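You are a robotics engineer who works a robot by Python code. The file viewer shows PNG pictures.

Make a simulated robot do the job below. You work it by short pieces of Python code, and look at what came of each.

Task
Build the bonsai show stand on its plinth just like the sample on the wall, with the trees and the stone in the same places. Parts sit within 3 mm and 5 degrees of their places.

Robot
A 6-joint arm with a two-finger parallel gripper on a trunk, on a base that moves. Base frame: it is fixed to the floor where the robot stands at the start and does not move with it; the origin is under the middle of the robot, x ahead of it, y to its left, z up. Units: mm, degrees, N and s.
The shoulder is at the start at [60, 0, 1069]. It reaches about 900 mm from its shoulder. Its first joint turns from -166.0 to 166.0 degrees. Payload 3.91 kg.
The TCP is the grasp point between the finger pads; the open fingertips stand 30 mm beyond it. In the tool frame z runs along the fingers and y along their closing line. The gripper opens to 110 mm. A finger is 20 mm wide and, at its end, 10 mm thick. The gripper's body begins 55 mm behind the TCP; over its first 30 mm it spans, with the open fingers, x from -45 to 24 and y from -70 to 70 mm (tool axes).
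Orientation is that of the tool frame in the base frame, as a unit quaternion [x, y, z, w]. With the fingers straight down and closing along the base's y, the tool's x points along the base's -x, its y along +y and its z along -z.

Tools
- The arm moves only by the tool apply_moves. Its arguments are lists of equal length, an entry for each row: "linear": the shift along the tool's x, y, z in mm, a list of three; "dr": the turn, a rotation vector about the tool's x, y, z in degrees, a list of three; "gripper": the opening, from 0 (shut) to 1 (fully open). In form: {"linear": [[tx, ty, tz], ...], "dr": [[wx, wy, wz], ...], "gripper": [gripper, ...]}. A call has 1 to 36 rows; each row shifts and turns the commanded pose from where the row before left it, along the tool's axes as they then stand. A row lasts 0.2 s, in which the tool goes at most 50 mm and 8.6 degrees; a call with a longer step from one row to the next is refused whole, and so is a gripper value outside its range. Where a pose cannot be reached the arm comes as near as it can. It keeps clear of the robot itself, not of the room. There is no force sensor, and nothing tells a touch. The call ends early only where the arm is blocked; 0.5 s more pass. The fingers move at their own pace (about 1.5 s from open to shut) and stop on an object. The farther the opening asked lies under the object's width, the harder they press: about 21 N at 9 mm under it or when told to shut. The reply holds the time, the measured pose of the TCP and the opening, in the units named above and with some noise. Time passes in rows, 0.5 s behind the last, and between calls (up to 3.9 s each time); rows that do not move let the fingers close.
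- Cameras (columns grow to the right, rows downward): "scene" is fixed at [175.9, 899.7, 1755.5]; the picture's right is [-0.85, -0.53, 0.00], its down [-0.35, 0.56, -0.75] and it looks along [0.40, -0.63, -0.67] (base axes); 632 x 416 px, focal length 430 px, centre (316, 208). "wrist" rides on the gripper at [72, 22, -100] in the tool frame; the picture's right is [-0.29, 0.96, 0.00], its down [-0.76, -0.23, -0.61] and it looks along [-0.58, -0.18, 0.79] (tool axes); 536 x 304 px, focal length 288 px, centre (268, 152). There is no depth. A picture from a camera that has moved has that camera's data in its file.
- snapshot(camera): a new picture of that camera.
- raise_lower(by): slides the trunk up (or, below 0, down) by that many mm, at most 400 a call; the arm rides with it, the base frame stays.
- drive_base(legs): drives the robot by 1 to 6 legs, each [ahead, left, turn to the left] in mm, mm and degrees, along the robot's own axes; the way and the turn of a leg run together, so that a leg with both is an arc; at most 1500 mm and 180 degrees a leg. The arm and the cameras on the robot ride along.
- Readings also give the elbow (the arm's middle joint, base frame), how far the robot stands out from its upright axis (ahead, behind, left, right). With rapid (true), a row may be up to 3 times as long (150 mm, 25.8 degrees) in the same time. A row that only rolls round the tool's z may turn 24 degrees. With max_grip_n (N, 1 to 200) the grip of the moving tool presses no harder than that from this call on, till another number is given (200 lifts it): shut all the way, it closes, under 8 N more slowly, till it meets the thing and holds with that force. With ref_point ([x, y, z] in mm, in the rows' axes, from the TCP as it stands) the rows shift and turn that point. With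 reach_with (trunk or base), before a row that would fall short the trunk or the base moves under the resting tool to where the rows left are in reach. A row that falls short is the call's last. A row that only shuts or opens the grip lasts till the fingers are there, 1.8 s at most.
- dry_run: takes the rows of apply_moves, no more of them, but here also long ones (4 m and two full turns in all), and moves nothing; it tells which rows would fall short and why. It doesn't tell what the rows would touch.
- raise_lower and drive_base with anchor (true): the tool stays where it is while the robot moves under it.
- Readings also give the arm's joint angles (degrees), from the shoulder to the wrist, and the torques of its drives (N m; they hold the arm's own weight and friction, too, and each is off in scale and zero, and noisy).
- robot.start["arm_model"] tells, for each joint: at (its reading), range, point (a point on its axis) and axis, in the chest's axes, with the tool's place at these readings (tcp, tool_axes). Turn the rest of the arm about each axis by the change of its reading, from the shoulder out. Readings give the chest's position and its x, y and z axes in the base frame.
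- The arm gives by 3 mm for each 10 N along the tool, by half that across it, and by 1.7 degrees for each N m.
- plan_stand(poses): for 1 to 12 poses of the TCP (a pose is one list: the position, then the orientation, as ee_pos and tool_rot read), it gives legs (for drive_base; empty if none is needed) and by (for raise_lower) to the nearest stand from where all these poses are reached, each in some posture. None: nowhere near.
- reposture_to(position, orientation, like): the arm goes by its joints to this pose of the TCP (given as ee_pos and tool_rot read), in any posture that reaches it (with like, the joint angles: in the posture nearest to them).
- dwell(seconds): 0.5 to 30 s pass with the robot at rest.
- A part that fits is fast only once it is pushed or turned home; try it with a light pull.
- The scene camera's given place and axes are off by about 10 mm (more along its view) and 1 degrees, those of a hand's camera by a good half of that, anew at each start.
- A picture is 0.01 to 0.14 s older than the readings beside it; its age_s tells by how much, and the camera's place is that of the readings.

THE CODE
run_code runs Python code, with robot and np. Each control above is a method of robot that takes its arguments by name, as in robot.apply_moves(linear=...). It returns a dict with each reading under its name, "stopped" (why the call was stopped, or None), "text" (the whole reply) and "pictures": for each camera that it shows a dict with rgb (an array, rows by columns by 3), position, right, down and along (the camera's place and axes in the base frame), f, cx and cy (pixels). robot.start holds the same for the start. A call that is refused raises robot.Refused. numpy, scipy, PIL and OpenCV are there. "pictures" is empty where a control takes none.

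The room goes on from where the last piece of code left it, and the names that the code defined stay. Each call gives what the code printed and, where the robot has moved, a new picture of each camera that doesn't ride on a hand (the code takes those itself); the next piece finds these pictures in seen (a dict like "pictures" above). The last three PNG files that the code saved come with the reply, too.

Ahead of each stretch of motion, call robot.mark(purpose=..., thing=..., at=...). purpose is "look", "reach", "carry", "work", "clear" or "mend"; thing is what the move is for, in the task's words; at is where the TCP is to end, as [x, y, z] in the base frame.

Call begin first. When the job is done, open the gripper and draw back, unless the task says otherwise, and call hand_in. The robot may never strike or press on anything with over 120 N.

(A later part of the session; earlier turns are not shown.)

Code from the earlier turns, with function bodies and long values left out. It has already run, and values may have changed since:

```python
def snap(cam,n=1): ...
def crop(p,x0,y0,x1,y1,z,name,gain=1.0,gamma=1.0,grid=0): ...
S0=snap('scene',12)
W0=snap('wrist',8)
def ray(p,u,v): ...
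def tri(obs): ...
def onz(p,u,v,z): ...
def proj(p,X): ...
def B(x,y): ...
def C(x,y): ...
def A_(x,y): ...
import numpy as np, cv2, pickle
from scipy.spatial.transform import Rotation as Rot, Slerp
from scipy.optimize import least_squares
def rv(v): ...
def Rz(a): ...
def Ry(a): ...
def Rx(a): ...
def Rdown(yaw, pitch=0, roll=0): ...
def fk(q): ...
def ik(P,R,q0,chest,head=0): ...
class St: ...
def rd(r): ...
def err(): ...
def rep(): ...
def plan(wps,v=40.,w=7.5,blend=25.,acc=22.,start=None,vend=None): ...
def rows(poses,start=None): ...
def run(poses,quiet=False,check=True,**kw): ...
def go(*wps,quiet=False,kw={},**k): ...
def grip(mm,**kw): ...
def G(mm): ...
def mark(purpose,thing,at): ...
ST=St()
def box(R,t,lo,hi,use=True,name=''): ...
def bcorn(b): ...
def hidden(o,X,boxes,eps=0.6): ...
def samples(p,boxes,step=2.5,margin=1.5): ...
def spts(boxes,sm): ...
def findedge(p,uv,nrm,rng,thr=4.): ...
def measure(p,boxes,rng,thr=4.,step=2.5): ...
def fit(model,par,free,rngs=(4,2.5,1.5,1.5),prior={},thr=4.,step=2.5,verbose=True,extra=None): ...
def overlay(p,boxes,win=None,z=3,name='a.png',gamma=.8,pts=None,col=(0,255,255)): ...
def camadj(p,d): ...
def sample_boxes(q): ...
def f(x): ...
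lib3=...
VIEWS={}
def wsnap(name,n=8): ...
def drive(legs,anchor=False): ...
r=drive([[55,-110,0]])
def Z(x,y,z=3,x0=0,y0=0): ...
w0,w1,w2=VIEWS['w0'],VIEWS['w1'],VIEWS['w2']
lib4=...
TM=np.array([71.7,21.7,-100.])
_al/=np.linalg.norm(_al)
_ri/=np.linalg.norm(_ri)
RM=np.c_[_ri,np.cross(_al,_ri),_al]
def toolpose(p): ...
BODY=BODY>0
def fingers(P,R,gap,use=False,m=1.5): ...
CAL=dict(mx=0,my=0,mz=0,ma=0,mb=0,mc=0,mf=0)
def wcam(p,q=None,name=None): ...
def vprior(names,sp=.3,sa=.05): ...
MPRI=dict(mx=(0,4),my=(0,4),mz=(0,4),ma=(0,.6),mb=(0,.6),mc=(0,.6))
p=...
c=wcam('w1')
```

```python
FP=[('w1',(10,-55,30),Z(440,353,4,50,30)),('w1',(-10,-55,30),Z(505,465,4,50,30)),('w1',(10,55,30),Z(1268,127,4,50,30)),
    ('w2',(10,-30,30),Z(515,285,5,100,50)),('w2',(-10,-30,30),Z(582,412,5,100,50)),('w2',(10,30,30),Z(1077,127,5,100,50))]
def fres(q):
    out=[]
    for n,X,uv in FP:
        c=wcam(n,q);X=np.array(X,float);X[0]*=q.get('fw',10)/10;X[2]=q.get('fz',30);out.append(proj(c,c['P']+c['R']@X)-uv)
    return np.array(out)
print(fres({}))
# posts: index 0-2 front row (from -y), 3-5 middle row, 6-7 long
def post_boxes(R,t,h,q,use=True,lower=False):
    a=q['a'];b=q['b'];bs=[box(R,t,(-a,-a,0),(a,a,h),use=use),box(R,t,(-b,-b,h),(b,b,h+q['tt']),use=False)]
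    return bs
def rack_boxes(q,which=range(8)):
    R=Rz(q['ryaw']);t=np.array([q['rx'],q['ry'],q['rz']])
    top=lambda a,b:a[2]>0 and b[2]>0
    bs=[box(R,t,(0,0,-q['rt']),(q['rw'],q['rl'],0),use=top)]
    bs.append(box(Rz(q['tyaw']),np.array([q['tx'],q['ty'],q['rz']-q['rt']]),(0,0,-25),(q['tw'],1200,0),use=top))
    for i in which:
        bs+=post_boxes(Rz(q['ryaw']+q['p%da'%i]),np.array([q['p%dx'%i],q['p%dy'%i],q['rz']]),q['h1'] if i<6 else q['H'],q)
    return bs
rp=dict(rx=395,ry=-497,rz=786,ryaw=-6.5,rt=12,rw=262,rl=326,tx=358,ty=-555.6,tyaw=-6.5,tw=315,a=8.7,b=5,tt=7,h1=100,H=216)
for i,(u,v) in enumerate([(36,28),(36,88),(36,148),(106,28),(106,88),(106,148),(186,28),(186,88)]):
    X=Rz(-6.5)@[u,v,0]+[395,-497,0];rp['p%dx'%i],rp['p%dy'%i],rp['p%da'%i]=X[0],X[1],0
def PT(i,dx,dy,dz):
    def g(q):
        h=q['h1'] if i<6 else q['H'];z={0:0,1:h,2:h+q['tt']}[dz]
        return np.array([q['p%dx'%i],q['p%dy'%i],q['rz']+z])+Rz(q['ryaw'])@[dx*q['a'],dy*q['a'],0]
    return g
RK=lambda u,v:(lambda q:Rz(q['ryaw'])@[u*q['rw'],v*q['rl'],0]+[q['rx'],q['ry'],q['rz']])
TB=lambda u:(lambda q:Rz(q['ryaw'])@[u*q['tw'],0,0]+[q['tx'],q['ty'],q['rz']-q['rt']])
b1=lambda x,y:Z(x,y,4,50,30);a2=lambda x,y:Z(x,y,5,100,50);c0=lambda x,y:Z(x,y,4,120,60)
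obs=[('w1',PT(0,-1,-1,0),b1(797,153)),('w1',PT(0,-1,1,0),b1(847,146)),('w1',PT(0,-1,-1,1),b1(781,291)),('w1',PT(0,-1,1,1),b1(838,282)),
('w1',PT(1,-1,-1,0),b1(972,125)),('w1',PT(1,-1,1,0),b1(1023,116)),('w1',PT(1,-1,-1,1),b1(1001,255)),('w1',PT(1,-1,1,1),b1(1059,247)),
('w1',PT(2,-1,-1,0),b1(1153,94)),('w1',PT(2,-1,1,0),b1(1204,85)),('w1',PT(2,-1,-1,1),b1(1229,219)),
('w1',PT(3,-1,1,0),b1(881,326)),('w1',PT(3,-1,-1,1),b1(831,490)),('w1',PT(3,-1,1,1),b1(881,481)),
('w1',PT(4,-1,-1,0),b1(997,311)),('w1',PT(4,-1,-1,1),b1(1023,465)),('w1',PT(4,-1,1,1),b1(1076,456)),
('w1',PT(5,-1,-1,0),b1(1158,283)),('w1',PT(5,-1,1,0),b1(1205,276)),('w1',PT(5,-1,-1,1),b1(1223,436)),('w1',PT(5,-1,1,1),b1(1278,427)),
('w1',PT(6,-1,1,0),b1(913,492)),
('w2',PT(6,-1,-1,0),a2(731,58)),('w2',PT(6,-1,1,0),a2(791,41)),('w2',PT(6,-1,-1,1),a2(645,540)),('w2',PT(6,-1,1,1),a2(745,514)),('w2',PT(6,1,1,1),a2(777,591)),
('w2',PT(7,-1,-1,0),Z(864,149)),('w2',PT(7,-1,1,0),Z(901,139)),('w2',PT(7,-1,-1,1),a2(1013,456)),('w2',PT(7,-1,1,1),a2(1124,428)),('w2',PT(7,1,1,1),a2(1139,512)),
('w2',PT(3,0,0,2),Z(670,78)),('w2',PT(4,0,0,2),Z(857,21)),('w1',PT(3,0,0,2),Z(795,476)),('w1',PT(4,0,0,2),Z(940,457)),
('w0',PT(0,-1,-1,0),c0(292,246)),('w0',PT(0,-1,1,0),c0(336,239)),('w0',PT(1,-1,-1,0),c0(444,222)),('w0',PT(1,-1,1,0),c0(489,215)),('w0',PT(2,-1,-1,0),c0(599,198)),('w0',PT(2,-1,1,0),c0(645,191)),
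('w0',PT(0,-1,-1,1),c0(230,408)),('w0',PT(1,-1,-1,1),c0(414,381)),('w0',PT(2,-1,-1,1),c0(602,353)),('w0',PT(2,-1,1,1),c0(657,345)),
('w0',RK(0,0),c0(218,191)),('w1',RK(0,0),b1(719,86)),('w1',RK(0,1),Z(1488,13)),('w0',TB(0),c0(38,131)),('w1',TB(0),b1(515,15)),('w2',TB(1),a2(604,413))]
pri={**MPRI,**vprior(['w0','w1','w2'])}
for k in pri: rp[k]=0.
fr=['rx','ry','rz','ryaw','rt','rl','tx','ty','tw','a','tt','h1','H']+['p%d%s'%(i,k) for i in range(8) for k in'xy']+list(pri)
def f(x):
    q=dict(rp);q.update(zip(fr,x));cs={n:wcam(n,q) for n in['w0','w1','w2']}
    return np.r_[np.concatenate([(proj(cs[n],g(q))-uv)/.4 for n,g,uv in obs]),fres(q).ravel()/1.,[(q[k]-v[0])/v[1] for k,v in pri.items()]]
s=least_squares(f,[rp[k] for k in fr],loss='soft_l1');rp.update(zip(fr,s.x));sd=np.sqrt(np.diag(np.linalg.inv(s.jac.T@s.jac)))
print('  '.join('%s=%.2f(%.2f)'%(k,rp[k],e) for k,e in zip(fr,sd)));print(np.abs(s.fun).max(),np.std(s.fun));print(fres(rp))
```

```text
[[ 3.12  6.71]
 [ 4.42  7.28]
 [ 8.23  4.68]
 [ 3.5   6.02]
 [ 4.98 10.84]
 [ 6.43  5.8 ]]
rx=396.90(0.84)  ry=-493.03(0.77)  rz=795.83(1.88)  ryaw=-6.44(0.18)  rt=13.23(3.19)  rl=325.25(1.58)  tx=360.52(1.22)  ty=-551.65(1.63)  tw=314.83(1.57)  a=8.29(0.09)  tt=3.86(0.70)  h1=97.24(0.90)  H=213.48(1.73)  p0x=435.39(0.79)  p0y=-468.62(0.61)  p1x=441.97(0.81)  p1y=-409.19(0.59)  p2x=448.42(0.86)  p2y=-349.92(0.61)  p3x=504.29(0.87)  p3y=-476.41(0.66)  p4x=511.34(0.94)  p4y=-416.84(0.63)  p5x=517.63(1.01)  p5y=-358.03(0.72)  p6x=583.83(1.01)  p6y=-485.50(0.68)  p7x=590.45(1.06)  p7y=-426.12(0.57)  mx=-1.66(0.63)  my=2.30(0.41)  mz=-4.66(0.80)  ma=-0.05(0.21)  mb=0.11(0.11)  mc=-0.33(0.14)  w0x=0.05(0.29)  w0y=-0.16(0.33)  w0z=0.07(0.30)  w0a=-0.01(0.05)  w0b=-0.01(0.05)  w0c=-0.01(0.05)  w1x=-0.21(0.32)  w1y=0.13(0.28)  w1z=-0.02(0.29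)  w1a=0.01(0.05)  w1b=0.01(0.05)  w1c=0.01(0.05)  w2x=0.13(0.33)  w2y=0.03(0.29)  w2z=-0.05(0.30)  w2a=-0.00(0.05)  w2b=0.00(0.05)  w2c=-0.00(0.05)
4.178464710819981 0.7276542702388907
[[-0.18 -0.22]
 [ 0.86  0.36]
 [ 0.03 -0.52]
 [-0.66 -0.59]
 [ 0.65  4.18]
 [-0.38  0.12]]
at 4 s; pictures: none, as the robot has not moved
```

```python
def proj(p,X):
    d=np.array(X,float)-p['position'];zz=d@p['along'];x=(d@p['right'])/zz;y=(d@p['down'])/zz
    k=1+p.get('k1',0.)*(x*x+y*y)
    return np.stack([p['cx']+p['f']*x*k,p['cy']+p['f']*y*k],-1)
_wc=wcam
def wcam(p,q=None,name=None):
    c=_wc(p,q,name);c['k1']=(q or {}).get('k1',CAL.get('k1',0.))/100;return c
FP=[x for i,x in enumerate(FP) if i!=4]
rp['k1']=0.;rp['mf']=0.
def m(q):
    b=rack_boxes(q);return [(wcam(n,q),b) for n in['w0','w1','w2']]
fr2=[k for k in fr if k not in('tt',)]+['tyaw','rw']+['p%da'%i for i in range(8)]
pri2={**pri,**{'p%da'%i:(0,2) for i in range(8)}}
rp=fit(m,rp,fr2,rngs=(2,1.5,1.2),prior=pri2,extra=lambda q:fres(q)/.7)
rp2=fit(m,rp,fr2+['k1','mf'],rngs=(1.2,),prior=pri2,extra=lambda q:fres(q)/.7)
overlay(wcam('w1',rp),rack_boxes(rp),(160,0,510,200),5,'a.png');overlay(wcam('w2',rp),rack_boxes(rp),(160,0,510,200),5,'b.png');
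```

```text
n [488, 691, 512] med [0.13 0.16 0.13]
rx=396.07(0.44)  ry=-494.35(0.42)  rz=793.59(1.07)  ryaw=-6.43(0.11)  rt=17.13(0.91)  rl=328.62(0.78)  tx=359.37(0.52)  ty=-555.12(0.64)  tw=318.03(0.78)  a=8.62(0.03)  h1=99.20(0.45)  H=216.32(0.70)  p0x=434.51(0.47)  p0y=-468.71(0.36)  p1x=441.36(0.47)  p1y=-409.31(0.30)  p2x=447.77(0.49)  p2y=-350.04(0.31)  p3x=504.09(0.51)  p3y=-476.59(0.39)  p4x=510.99(0.51)  p4y=-417.19(0.35)  p5x=517.04(0.63)  p5y=-357.91(0.35)  p6x=583.32(0.67)  p6y=-485.42(0.49)  p7x=589.78(0.68)  p7y=-426.17(0.43)  mx=-2.14(0.31)  my=2.14(0.24)  mz=-4.88(0.50)  ma=0.20(0.07)  mb=0.12(0.07)  mc=-0.45(0.09)  w0x=-0.02(0.27)  w0y=-0.23(0.27)  w0z=-0.04(0.25)  w0a=0.03(0.04)  w0b=-0.01(0.04)  w0c=-0.01(0.04)  w1x=-0.10(0.24)  w1y=0.12(0.23)  w1z=-0.24(0.22)  w1a=-0.01(0.04)  w1b=0.04(0.04)  w1c=-0.05(0.04)  w2x=0.14(0.28)  w2y=0.16(0.27)  w2z=0.28(0.23)  w2a=-0.04(0.04)  w2b=-0.01(0.05)  w2c=0.05(0.04)  tyaw=-6.37(0.10)  rw=264.13(0.61)  p0a=-0.37(0.74)  p1a=0.61(0.63)  p2a=-1.05(0.72)  p3a=0.78(0.68)  p4a=0.33(0.60)  p5a=0.32(0.73)  p6a=-0.34(0.54)  p7a=0.07(0.59)
n [486, 690, 512] med [0.14 0.16 0.13]
rx=395.99(0.51)  ry=-494.35(0.42)  rz=793.78(1.10)  ryaw=-6.42(0.11)  rt=17.00(0.93)  rl=328.89(0.91)  tx=359.24(0.63)  ty=-555.06(0.65)  tw=318.02(0.80)  a=8.61(0.03)  h1=99.17(0.46)  H=216.18(0.73)  p0x=434.44(0.52)  p0y=-468.69(0.36)  p1x=441.31(0.51)  p1y=-409.31(0.32)  p2x=447.72(0.53)  p2y=-350.04(0.33)  p3x=504.03(0.54)  p3y=-476.58(0.39)  p4x=510.94(0.54)  p4y=-417.20(0.36)  p5x=517.00(0.66)  p5y=-357.91(0.39)  p6x=583.25(0.69)  p6y=-485.40(0.49)  p7x=589.74(0.70)  p7y=-426.19(0.43)  mx=-2.18(0.38)  my=2.13(0.24)  mz=-4.77(0.61)  ma=0.19(0.08)  mb=0.12(0.07)  mc=-0.44(0.09)  w0x=-0.03(0.27)  w0y=-0.24(0.27)  w0z=-0.03(0.26)  w0a=0.04(0.04)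  w0b=-0.01(0.04)  w0c=-0.01(0.04)  w1x=-0.09(0.24)  w1y=0.13(0.23)  w1z=-0.24(0.23)  w1a=-0.01(0.04)  w1b=0.04(0.04)  w1c=-0.05(0.04)  w2x=0.14(0.28)  w2y=0.15(0.27)  w2z=0.27(0.24)  w2a=-0.04(0.04)  w2b=-0.01(0.05)  w2c=0.05(0.04)  tyaw=-6.37(0.10)  rw=264.13(0.63)  p0a=-0.37(0.74)  p1a=0.60(0.63)  p2a=-1.06(0.72)  p3a=0.77(0.68)  p4a=0.33(0.60)  p5a=0.30(0.73)  p6a=-0.32(0.55)  p7a=0.05(0.59)  k1=-0.24(0.26)  mf=-0.11(0.83)
at 4 s; pictures: a.png, b.png
```

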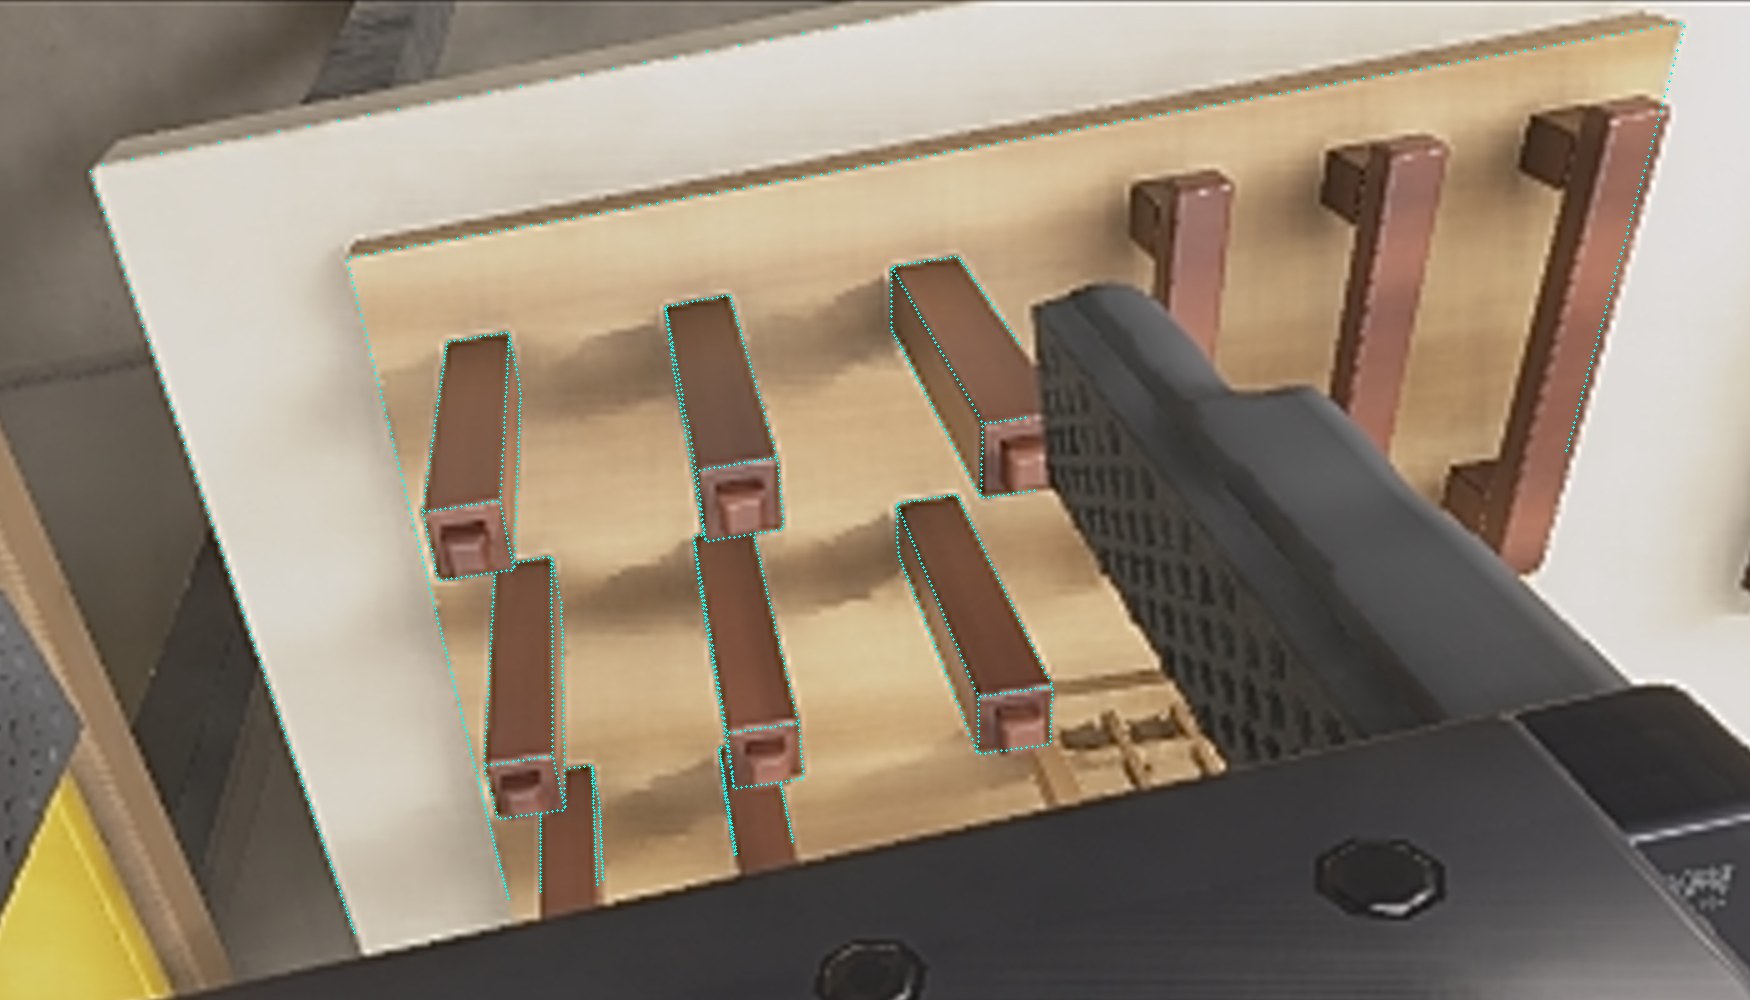

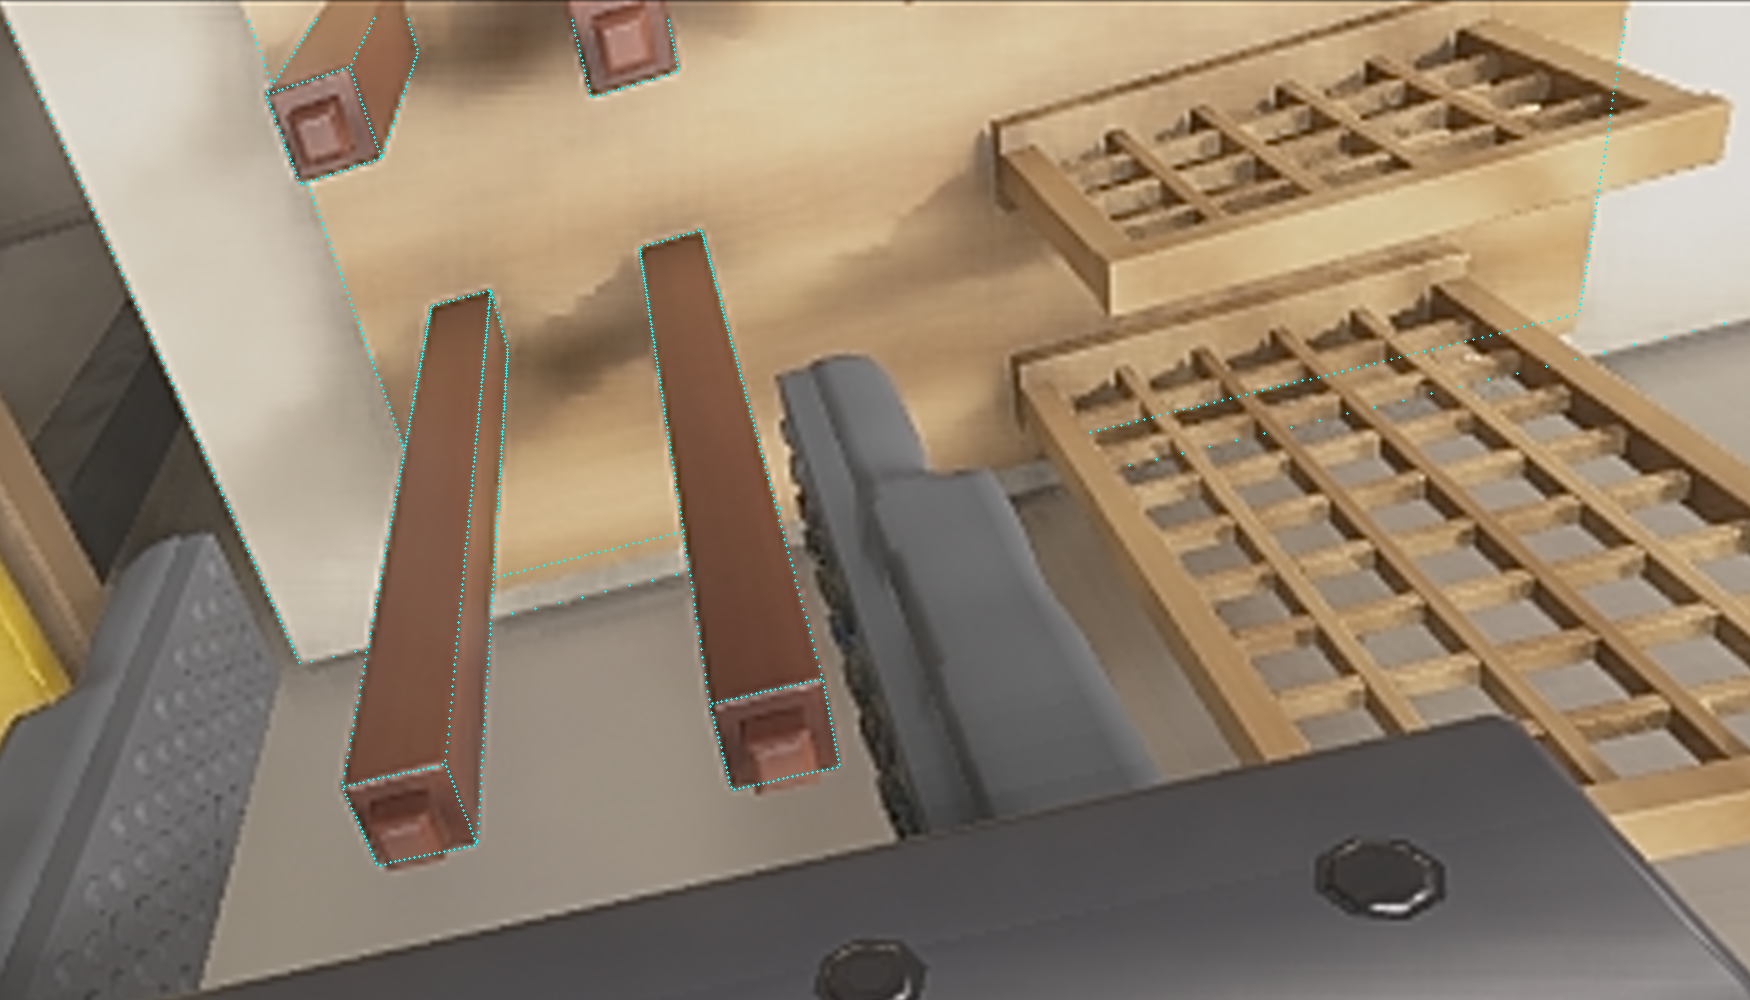

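```python
for k in MPRI: CAL[k]=rp[k]
for k in vprior(['w0','w1','w2']): CAL[k]=rp[k]
YAW=-6.4;T0=np.array([rp['tx'],rp['ty'],0]);RT=Rz(YAW)
def tf(X): return (np.array(X,float)-T0)@RT
def ft(U): return np.array(U,float)@RT.T+T0
c2=wcam('w2');c1=wcam('w1');g=lambda x,y:Z(x,y,5,160,0)
zr=rp['rz']
print('big foot',[tf(onz(c2,*g(*x),zr)) for x in[(1012,357),(1463,243)]],'small foot',[tf(onz(c2,*g(*x),zr)) for x in[(992,123),(1432,2)]])
for z in(880,885,890): print('small top',z,[tf(onz(c2,*g(*x),z)) for x in[(1110,263),(1110,316),(1728,100),(1720,158)]])
for z in(995,1000,1005): print('big top',z,[tf(onz(c2,*g(*x),z)) for x in[(1622,820),(1655,862),(1749,785),(1749,838)]])
print('posts',[tf([rp['p%dx'%i],rp['p%dy'%i],0])[:2] for i in range(8)])
# scene camera correction from known points
known=[(ft([0,0,zr-rp['rt']]),C(1310,745)),(ft([318,0,zr-rp['rt']]),C(570,468)),(RK(0,0)(rp),C(1168,765)),(RK(0,1)(rp),C(745,1240)),(RK(1,1)(rp),C(78,920)),(RK(1,0)(rp),C(545,520)),
(np.array([rp['p6x'],rp['p6y'],zr+222]),C(786,105)),(np.array([rp['p7x'],rp['p7y'],zr+222]),C(703,170))]
S0c=dict(S0,cx=315.5,cy=207.5)
def f(d):
    c=camadj(S0c,d);r=[proj(c,X)-uv for X,uv in known]
    r.append([(tf(onz(c,464/3,1098/3,zr-rp['rt']))[0]-318)/3,tf(onz(c,835/3,1240/3,zr-rp['rt']))[0]/3])
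    return np.r_[np.ravel(r)/.6,d[:3]/10,d[3:]/1]
s=least_squares(f,np.zeros(6));print(s.x,s.fun);SC=camadj(S0c,s.x)
zt=zr-rp['rt']
for z in(805,810): print('plinth holes',[tf(onz(SC,*B(*q),z)) for q in [(745,594),(933,708),(977,374),(1158,471),(1176,182),(1352,268)]])
for z in(810,820):print('shelfB',[tf(onz(SC,*B(*q),z)) for q in [(486,1066),(692,1220),(972,906),(772,774)]])
for z in(810,820):print('shelfA',[tf(onz(SC,*B(*q),z)) for q in [(177,833),(357,966),(646,692),(469,578)]])
for z in (1150,1160,1170): print('wallshelf',[tf(onz(SC,*A_(*q),z)) for q in [(552,1352),(285,1135),(1285,790)]],[tf(onz(SC,*A_(*q),z+30)) for q in [(530,1275),(293,1088),(1228,752)]])
```

```text
big foot [array([264.6 , 240.23, 793.59]), array([264.87, 360.05, 793.59])] small foot [array([199.68, 240.26, 793.59]), array([200.44, 346.78, 793.59])]
small top 880 [array([208.47, 243.45, 880.  ]), array([220.29, 242.99, 880.  ]), array([208.34, 363.2 , 880.  ]), array([219.99, 363.93, 880.  ])]
small top 885 [array([206.37, 242.03, 885.  ]), array([218.  , 241.57, 885.  ]), array([206.24, 359.84, 885.  ]), array([217.7 , 360.56, 885.  ])]
small top 890 [array([204.27, 240.6 , 890.  ]), array([215.71, 240.15, 890.  ]), array([204.14, 356.48, 890.  ]), array([215.41, 357.19, 890.  ])]
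big top 995 [array([283.27, 292.53, 995.  ]), array([295.34, 299.77, 995.  ]), array([280.62, 312.05, 995.  ]), array([293.63, 314.62, 995.  ])]
big top 1000 [array([ 278.,  289., 1000.]), array([ 289.77,  296.06, 1000.  ]), array([ 275.42,  308.02, 1000.  ]), array([ 288.1 ,  310.52, 1000.  ])]
big top 1005 [array([ 272.74,  285.47, 1005.  ]), array([ 284.19,  292.34, 1005.  ]), array([ 270.22,  303.99, 1005.  ]), array([ 282.57,  306.42, 1005.  ])]
posts [array([65.04, 94.25]), array([ 65.23, 154.04]), array([ 65.  , 213.66]), array([135.07,  94.17]), array([135.3 , 153.97]), array([134.71, 213.56]), array([214.79,  94.23]), array([214.6 , 153.83])]
[  7.66 -11.84   6.69  -0.22  -0.69   0.05] [-0.76  0.23 -0.32 -0.58  0.46 -0.52  1.2  -0.29  1.01  0.89  0.3  -0.28 -0.92  0.34 -0.47  0.59 -0.95  0.28  0.77 -1.18  0.67 -0.22 -0.69  0.05]
plinth holes [array([192.45, 807.29, 805.  ]), array([ 96.92, 806.28, 805.  ]), array([191.54, 647.27, 805.  ]), array([ 96.82, 646.12, 805.  ]), array([191.91, 487.48, 805.  ]), array([ 96.25, 487.06, 805.  ])]
plinth holes [array([189.69, 810.46, 810.  ]), array([ 94.66, 809.45, 810.  ]), array([188.79, 651.28, 810.  ]), array([ 94.56, 650.13, 810.  ]), array([189.16, 492.32, 810.  ]), array([ 94. , 491.9, 810. ])]
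shelfB [array([ 124.65, 1033.91,  810.  ]), array([  29.4 , 1033.42,  810.  ]), array([ 28.6, 873.7, 810. ]), array([124.52, 873.21, 810.  ])]
shelfB [array([ 119.82, 1037.9 ,  820.  ]), array([  25.57, 1037.42,  820.  ]), array([ 24.78, 879.37, 820.  ]), array([119.68, 878.9 , 820.  ])]
shelfA [array([ 284.97, 1034.11,  810.  ]), array([ 189.74, 1033.17,  810.  ]), array([188.7 , 873.32, 810.  ]), array([284.31, 873.95, 810.  ])]
shelfA [array([ 278.45, 1038.1 ,  820.  ]), array([ 184.22, 1037.18,  820.  ]), array([183.2 , 879.01, 820.  ]), array([277.8 , 879.63, 820.  ])]
wallshelf [array([ 165.83, 1227.7 , 1150.  ]), array([ 332.27, 1228.96, 1150.  ]), array([ 163.94,  827.49, 1150.  ])] [array([ 174.19, 1221.77, 1180.  ]), array([ 318.76, 1223.05, 1180.  ]), array([ 176.67,  850.88, 1180.  ])]
wallshelf [array([ 157.64, 1230.75, 1160.  ]), array([ 321.36, 1231.99, 1160.  ]), array([ 155.78,  837.08, 1160.  ])] [array([ 165.43, 1225.08, 1190.  ]), array([ 307.52, 1226.34, 1190.  ]), array([ 167.88,  860.56, 1190.  ])]
wallshelf [array([ 149.45, 1233.8 , 1170.  ]), array([ 310.45, 1235.02, 1170.  ]), array([ 147.62,  846.66, 1170.  ])] [array([ 156.68, 1228.39, 1200.  ]), array([ 296.28, 1229.63, 1200.  ]), array([ 159.08,  870.24, 1200.  ])]
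at 4 s; pictures: none, as the robot has not moved
```

```python
c=wcam('w2')
def ontool(c,u,v,z=None,x=None):
    o,d=ray(c,u,v);o=c['R'].T@(o-c['P']);d=c['R'].T@d
    return o+d*((z-o[2])/d[2] if z is not None else (x-o[0])/d[0])
for uv in[(1388,430),(160,692),(1560,618),(12,886),(1540,665)]: print(uv,ontool(c,*Z(*uv),z=-55),ontool(c,*Z(*uv),x=24),ontool(c,*Z(*uv),x=20))
c=wcam('w1')
for uv in[(1485,412),(1565,487)]: print(uv,ontool(c,*Z(*uv),z=-55),ontool(c,*Z(*uv),x=12))
c=wcam('w2');overlay(c,[],(0,0,260,210),6,'a.png',gamma=.6,pts=[ft([u,v,0]) for u in(320,330,340) for v in range(-400,200,10)]);
overlay(SC,[],(0,200,316,416),5,'b.png',gamma=.7,pts=[ft([u,v,0]) for u in(320,340) for v in range(1000,2000,20)]);
crop(S0,40,190,200,340,9,'c.png',gamma=.8);
```

```text
(1388, 430) [ 23.95  53.34 -55.  ] [ 24.    53.31 -55.06] [ 20.    55.89 -50.69]
(160, 692) [ 23.77 -51.36 -55.  ] [ 24.   -50.98 -55.25] [ 20.   -57.55 -50.89]
(1560, 618) [ -0.95  69.33 -55.  ] [ 24.    53.23 -72.65] [ 20.    55.81 -69.82]
(12, 886) [ -1.37 -93.83 -55.  ] [ 24.   -51.74 -72.84] [ 20.   -58.38 -70.03]
(1540, 665) [ -7.19  68.99 -55.  ] [ 24.    50.64 -75.27] [ 20.    53.   -72.67]
(1485, 412) [ 23.71  59.64 -55.  ] [ 12.    68.78 -42.26]
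(1565, 487) [ 14.69  66.5  -55.  ] [ 12.    68.59 -52.55]
at 4 s; pictures: a.png, b.png, c.png
```

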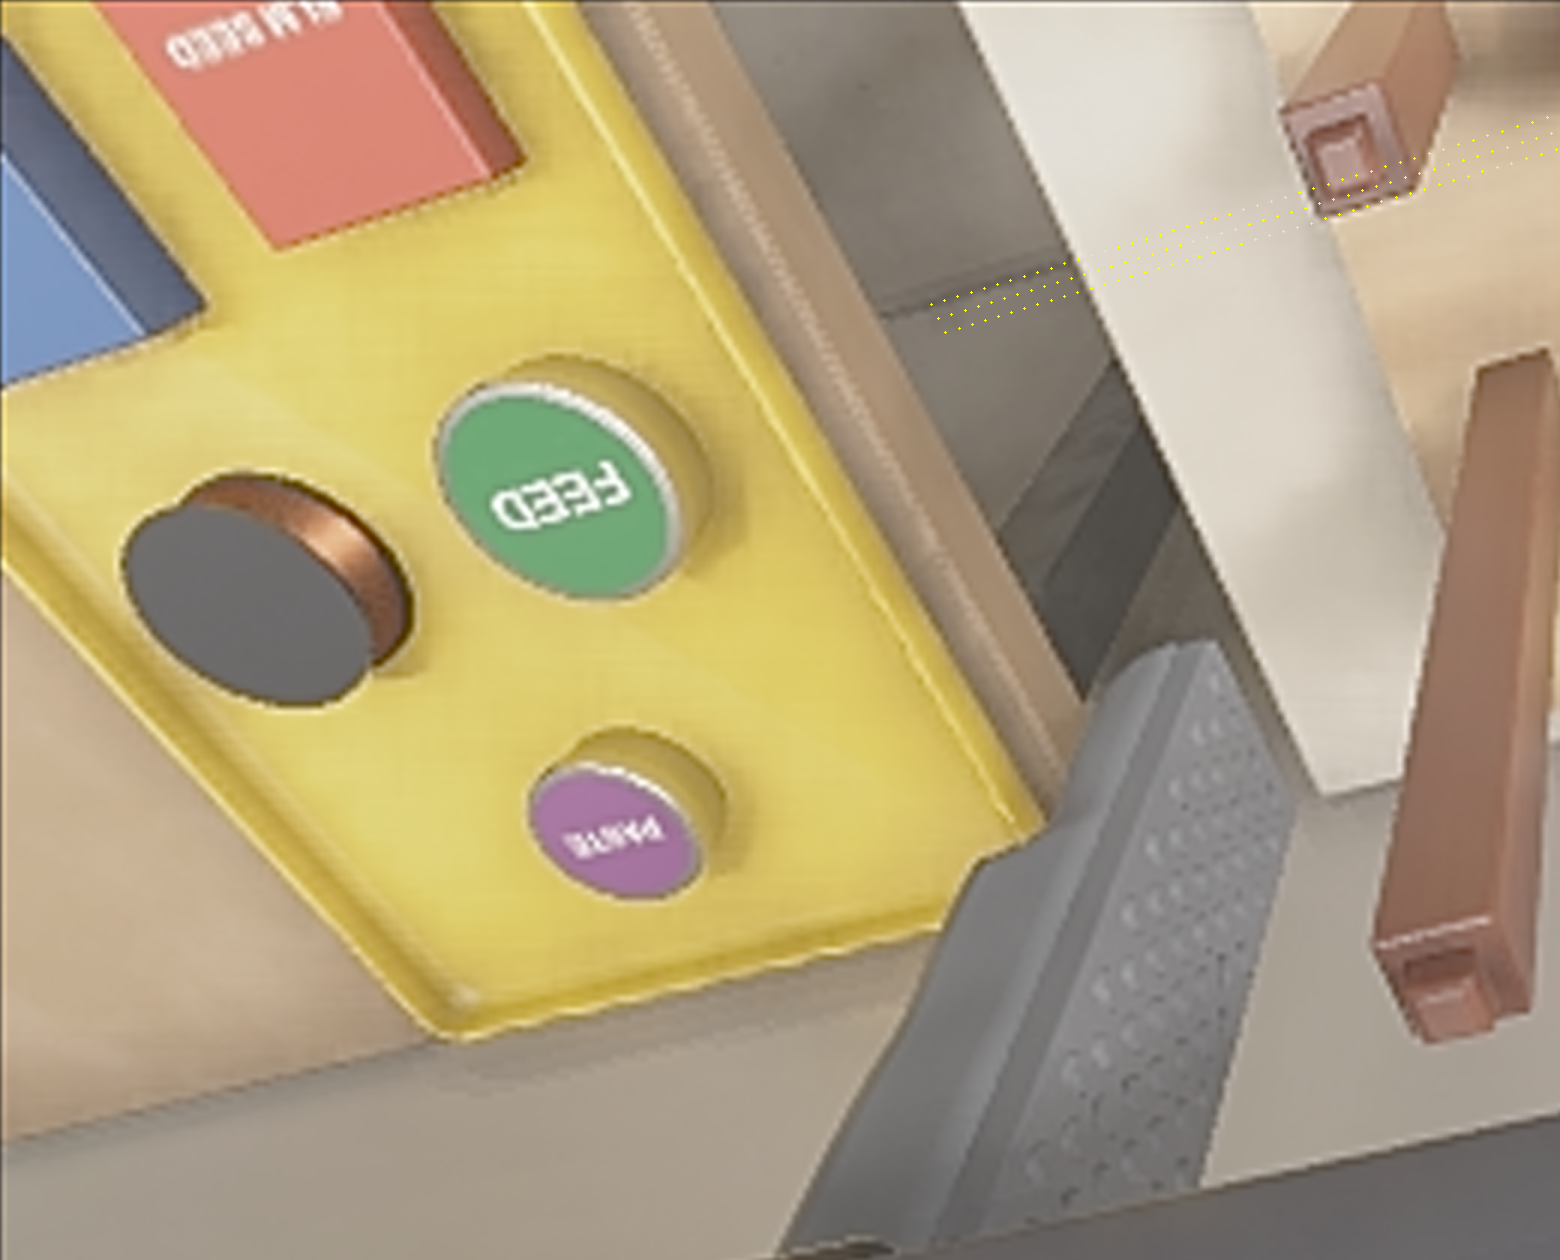

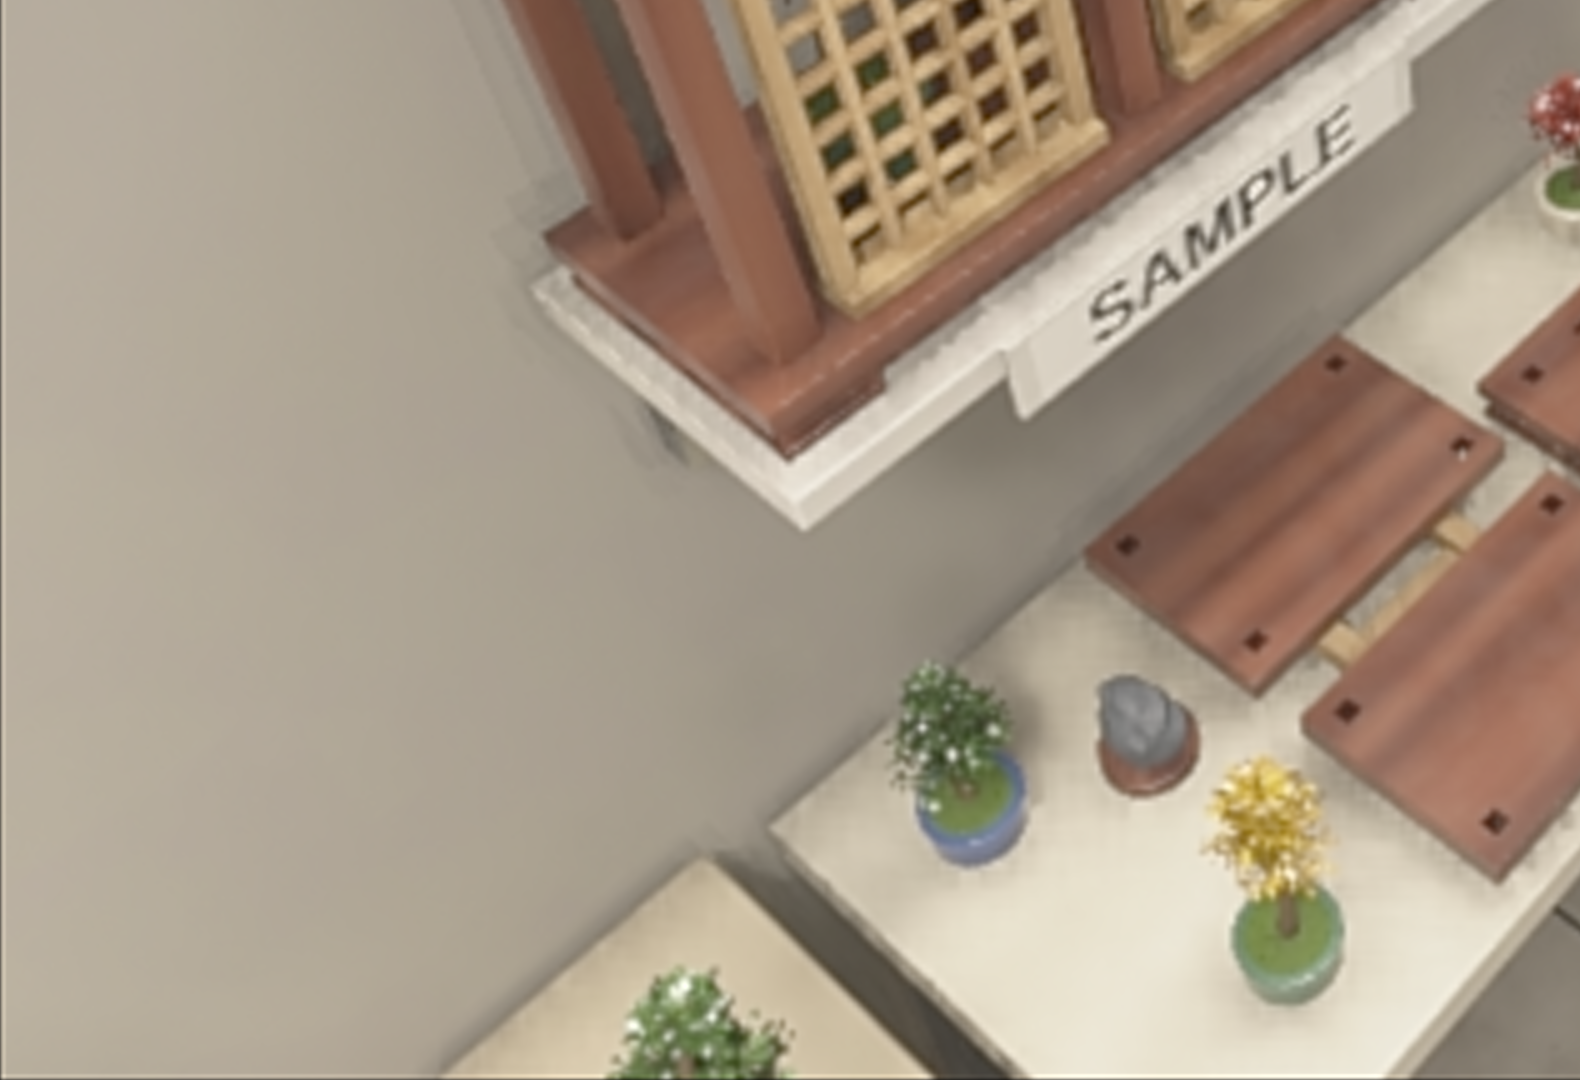

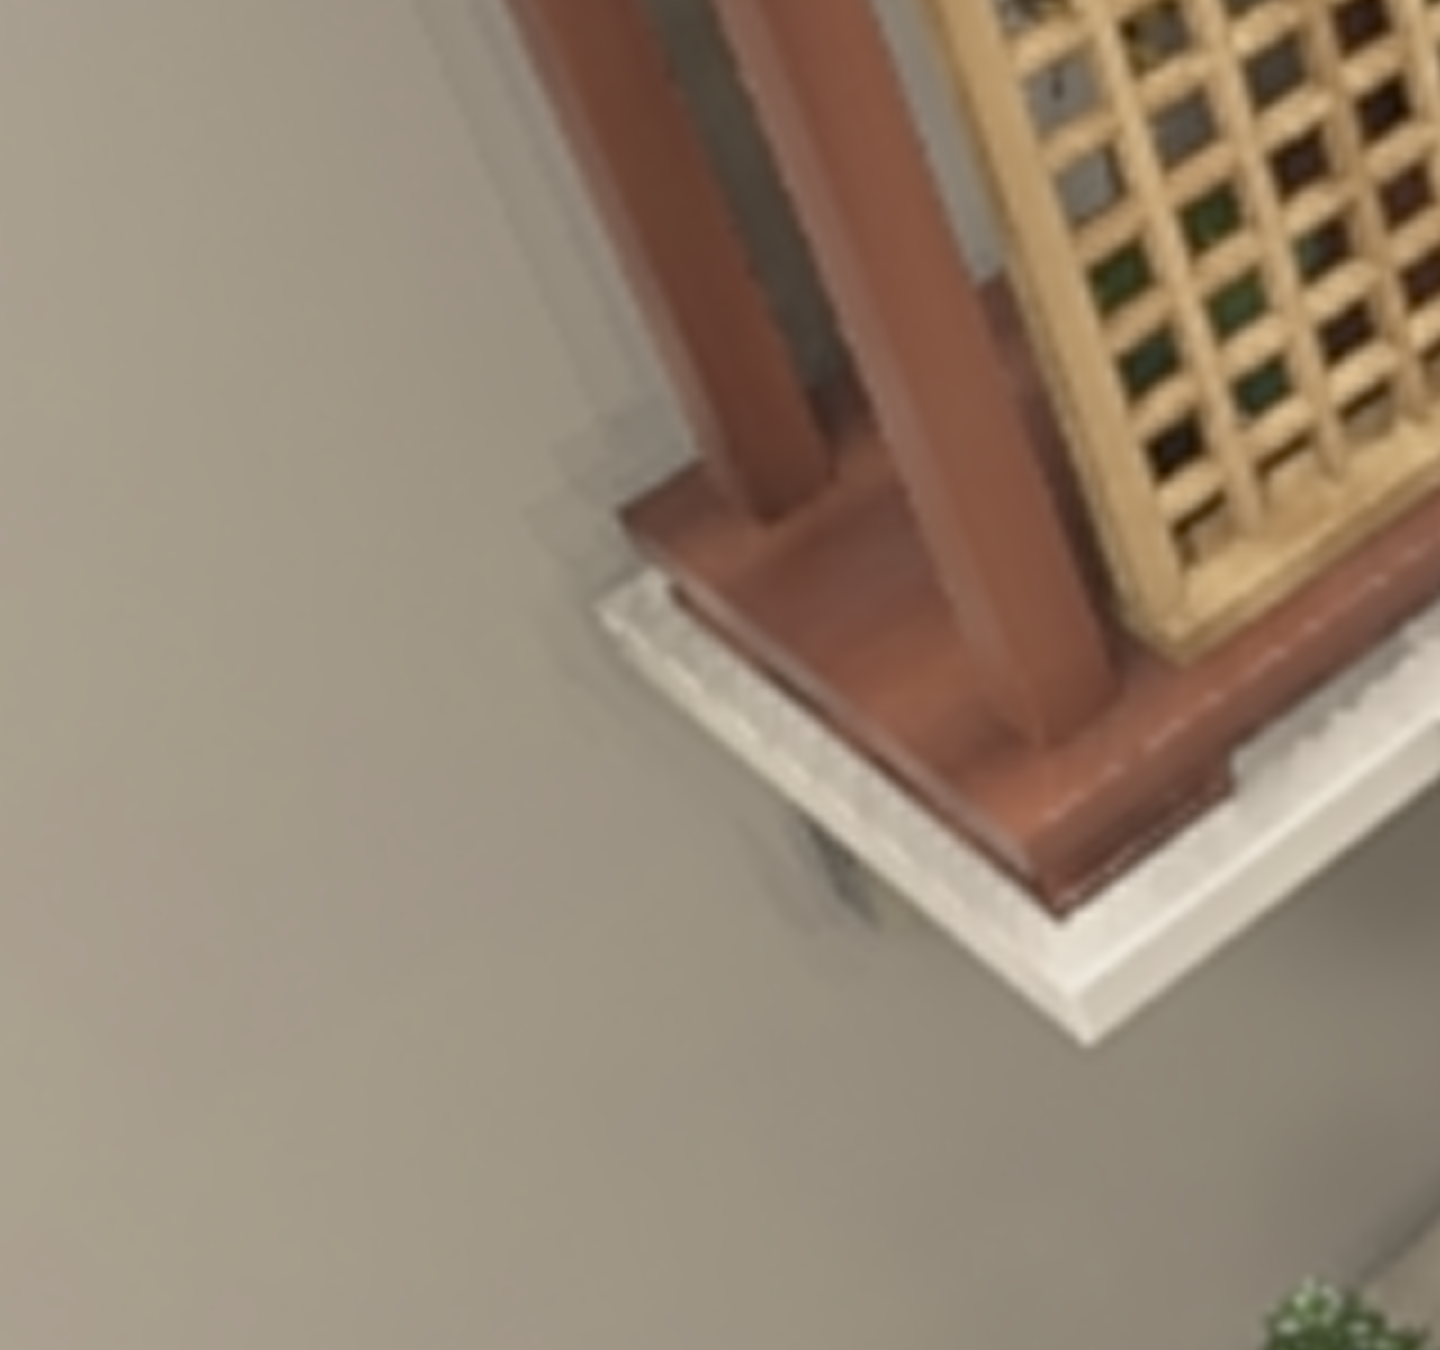

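```python
lib5=r'''
def offs(name):
    p=VIEWS[name];c=wcam(name);return c['P']-p['Pc'],c['R']@p['Rc'].T
def cmd(P,R,off): return np.array(P,float)-off[0],off[1].T@R
UP=np.array([0,0,1.])
'''
exec(lib5)
off=offs('w2');print(off[0])
P7=np.array([rp['p7x'],rp['p7y'],zr+216])
Pc,Rc=cmd(P7+[0,0,45],Rdown(YAW),off)
mark('reach','long post',P7-[0,0,20])
go((Pc+[-15,0,18],Rc,G(44)),(Pc,Rc,G(40)),v=35)
p=wsnap('w3');print(offs('w3')[0],np.degrees(Rot.from_matrix(offs('w3')[1]).as_rotvec()))
overlay(wcam('w3'),rack_boxes(rp),(100,0,536,220),4,'a.png');
```

```text
[ 1.5  -0.47 -0.4 ]
t 5.5 P [ 589.1 -425.2 1054.7] meas-cmd [ 0.82  0.5  -0.29] [ 0.08 -0.   -0.07] gap 39.7 q [ 33.8  46.2   0.   52.9   0.1  81.1 -26.9] stopped None
[ 1.07 -0.27 -0.89] [ 0.02  0.03 -0.12]
at 6 s; pictures: scene, a.png
```

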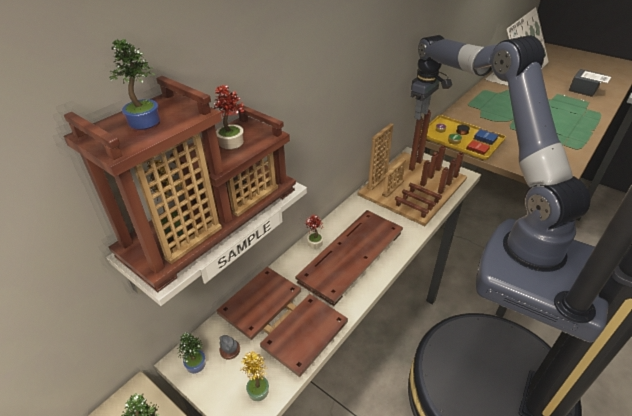

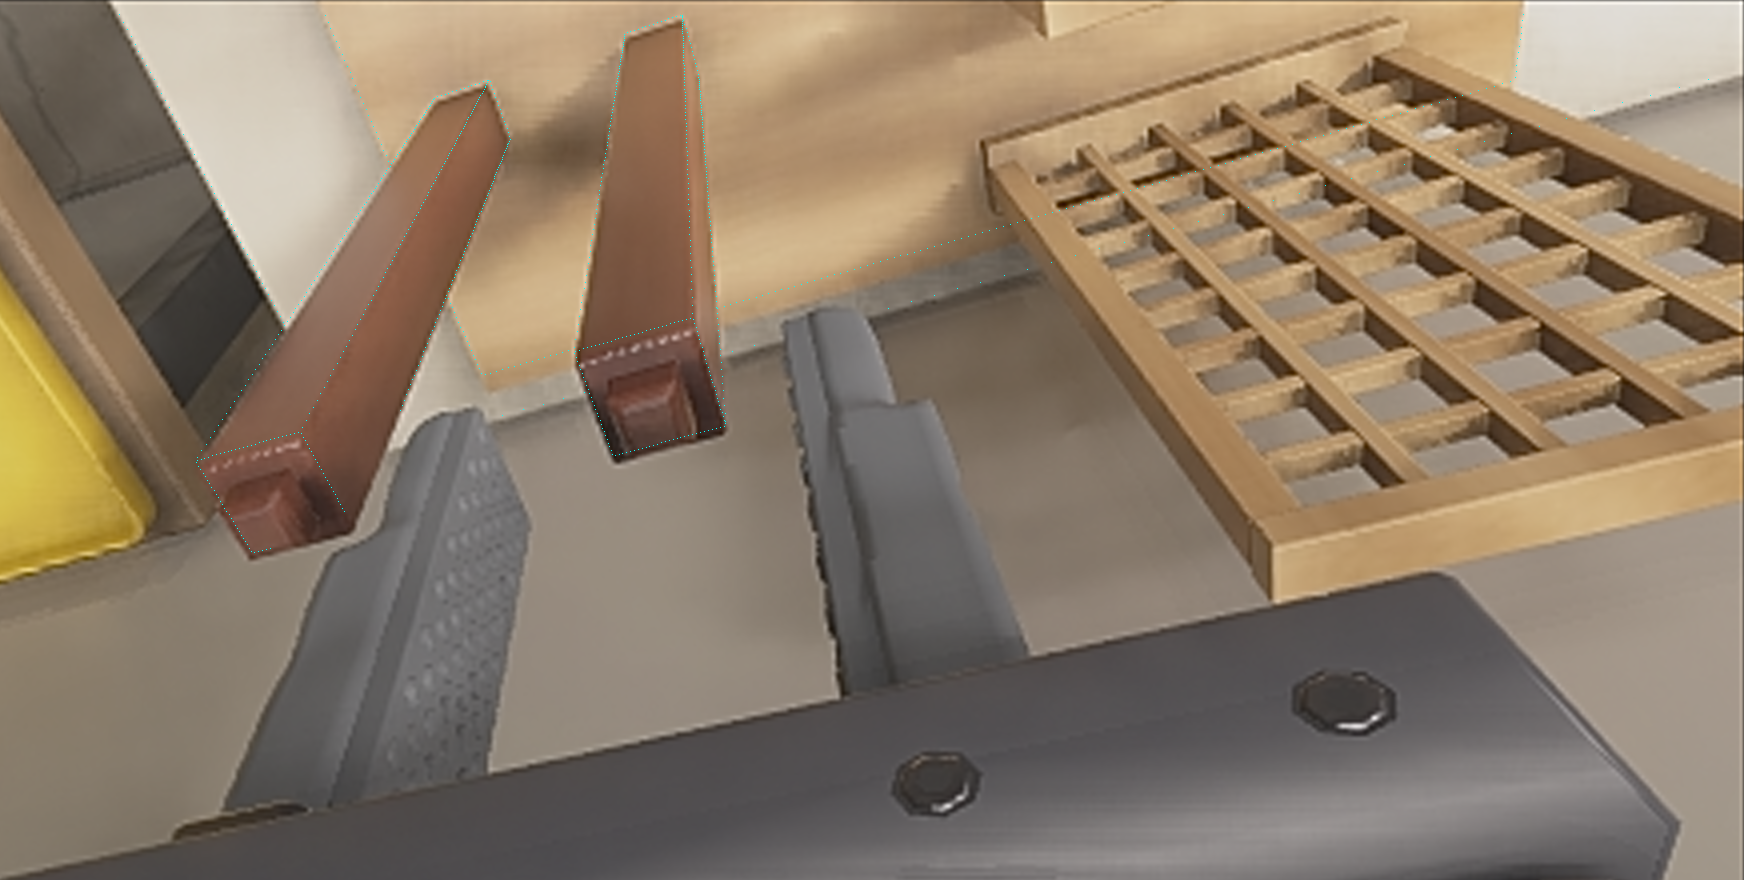

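```python
def latt_boxes(R,t,h,q,use=True):
    return [box(R,t,(-q['lfu'],-q['lfv'],0),(q['lfu'],q['lfv'],q['lft']),use=use),box(R,t,(-q['lt'],-q['lw'],q['lft']),(q['lt'],q['lw'],h),use=(lambda a,b:not(a[2]<0 and b[2]<0)) if use else False)]
def rack_all(q,which=range(8),latt=(0,1)):
    b=rack_boxes(q,which)
    for i in latt: b+=latt_boxes(Rz(q['ryaw']),ft([q['l%du'%i],q['l%dv'%i],q['rz']]),q['l%dh'%i],q)
    return b
rp.update(lfu=10,lfv=60,lft=6,lt=6,lw=58,l0u=275,l0v=299.5,l0h=210,l1u=210,l1v=299.5,l1h=94)
for k in vprior(['w3']): rp[k]=0.
FP+=[('w3',(10,-19.9,30),Z(474,407,4,100,0)),('w3',(-10,-19.9,30),Z(531,522,4,100,0)),('w3',(10,19.9,30),Z(783,320,4,100,0))]
names=['w0','w1','w2','w3']
def m(q):
    b=rack_all(q);return [(wcam(n,q),b) for n in names]
pri2.update(vprior(['w3']))
fr3=fr2+list(vprior(['w3']))+['lfu','lfv','lft','lt','lw','l0u','l0v','l0h','l1u','l1v','l1h']
rp=fit(m,rp,fr3,rngs=(3,2,1.5,1.2),prior=pri2,extra=lambda q:fres(q)/1.)
print(fres(rp))
overlay(wcam('w3',rp),rack_all(rp),(100,0,536,220),4,'a.png');overlay(wcam('w2',rp),rack_all(rp),(160,0,536,200),5,'b.png');
```

```text
n [486, 716, 808, 756] med [0.15 0.19 0.13 0.12]
rx=396.63(0.41)  ry=-494.87(0.39)  rz=791.84(0.96)  ryaw=-6.54(0.09)  rt=17.11(0.77)  rl=330.92(0.62)  tx=359.77(0.48)  ty=-555.98(0.56)  tw=319.57(0.55)  a=8.63(0.02)  h1=99.59(0.38)  H=218.16(0.52)  p0x=435.32(0.43)  p0y=-469.29(0.34)  p1x=442.26(0.43)  p1y=-409.72(0.30)  p2x=448.74(0.45)  p2y=-350.28(0.30)  p3x=504.98(0.42)  p3y=-477.20(0.34)  p4x=511.93(0.43)  p4y=-417.65(0.31)  p5x=518.28(0.55)  p5y=-358.22(0.32)  p6x=584.78(0.47)  p6y=-486.23(0.38)  p7x=591.37(0.48)  p7y=-426.41(0.35)  mx=-2.42(0.35)  my=2.26(0.25)  mz=-4.76(0.65)  ma=0.19(0.04)  mb=0.09(0.05)  mc=-0.42(0.07)  w0x=-0.07(0.26)  w0y=-0.17(0.26)  w0z=-0.15(0.25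)  w0a=0.05(0.04)  w0b=-0.00(0.04)  w0c=-0.03(0.04)  w1x=0.04(0.23)  w1y=0.05(0.22)  w1z=-0.81(0.21)  w1a=-0.08(0.04)  w1b=0.04(0.04)  w1c=-0.07(0.04)  w2x=0.13(0.21)  w2y=0.01(0.20)  w2z=0.89(0.20)  w2a=-0.05(0.03)  w2b=-0.07(0.04)  w2c=0.05(0.03)  tyaw=-6.44(0.09)  rw=262.82(0.47)  p0a=-0.24(0.74)  p1a=0.61(0.62)  p2a=-1.38(0.69)  p3a=0.83(0.68)  p4a=0.35(0.60)  p5a=0.32(0.73)  p6a=0.79(0.45)  p7a=0.59(0.32)  w3x=-0.05(0.24)  w3y=0.18(0.24)  w3z=0.08(0.20)  w3a=0.05(0.03)  w3b=0.05(0.04)  w3c=0.04(0.03)  lfu=11.25(0.18)  lfv=59.07(0.21)  lft=7.56(0.31)  lt=5.26(0.07)  lw=58.68(0.15)  l0u=277.14(0.64)  l0v=299.01(0.48)  l0h=205.84(0.50)  l1u=211.89(0.57)  l1v=299.27(0.46)  l1h=97.68(0.52)
[[-0.54 -0.44]
 [ 0.48  0.29]
 [ 0.04 -0.67]
 [-0.94 -0.8 ]
 [-0.45 -0.05]
 [ 1.44 -0.47]
 [ 0.76  1.79]
 [-0.98  0.83]]
at 6 s; pictures: a.png, b.png
```

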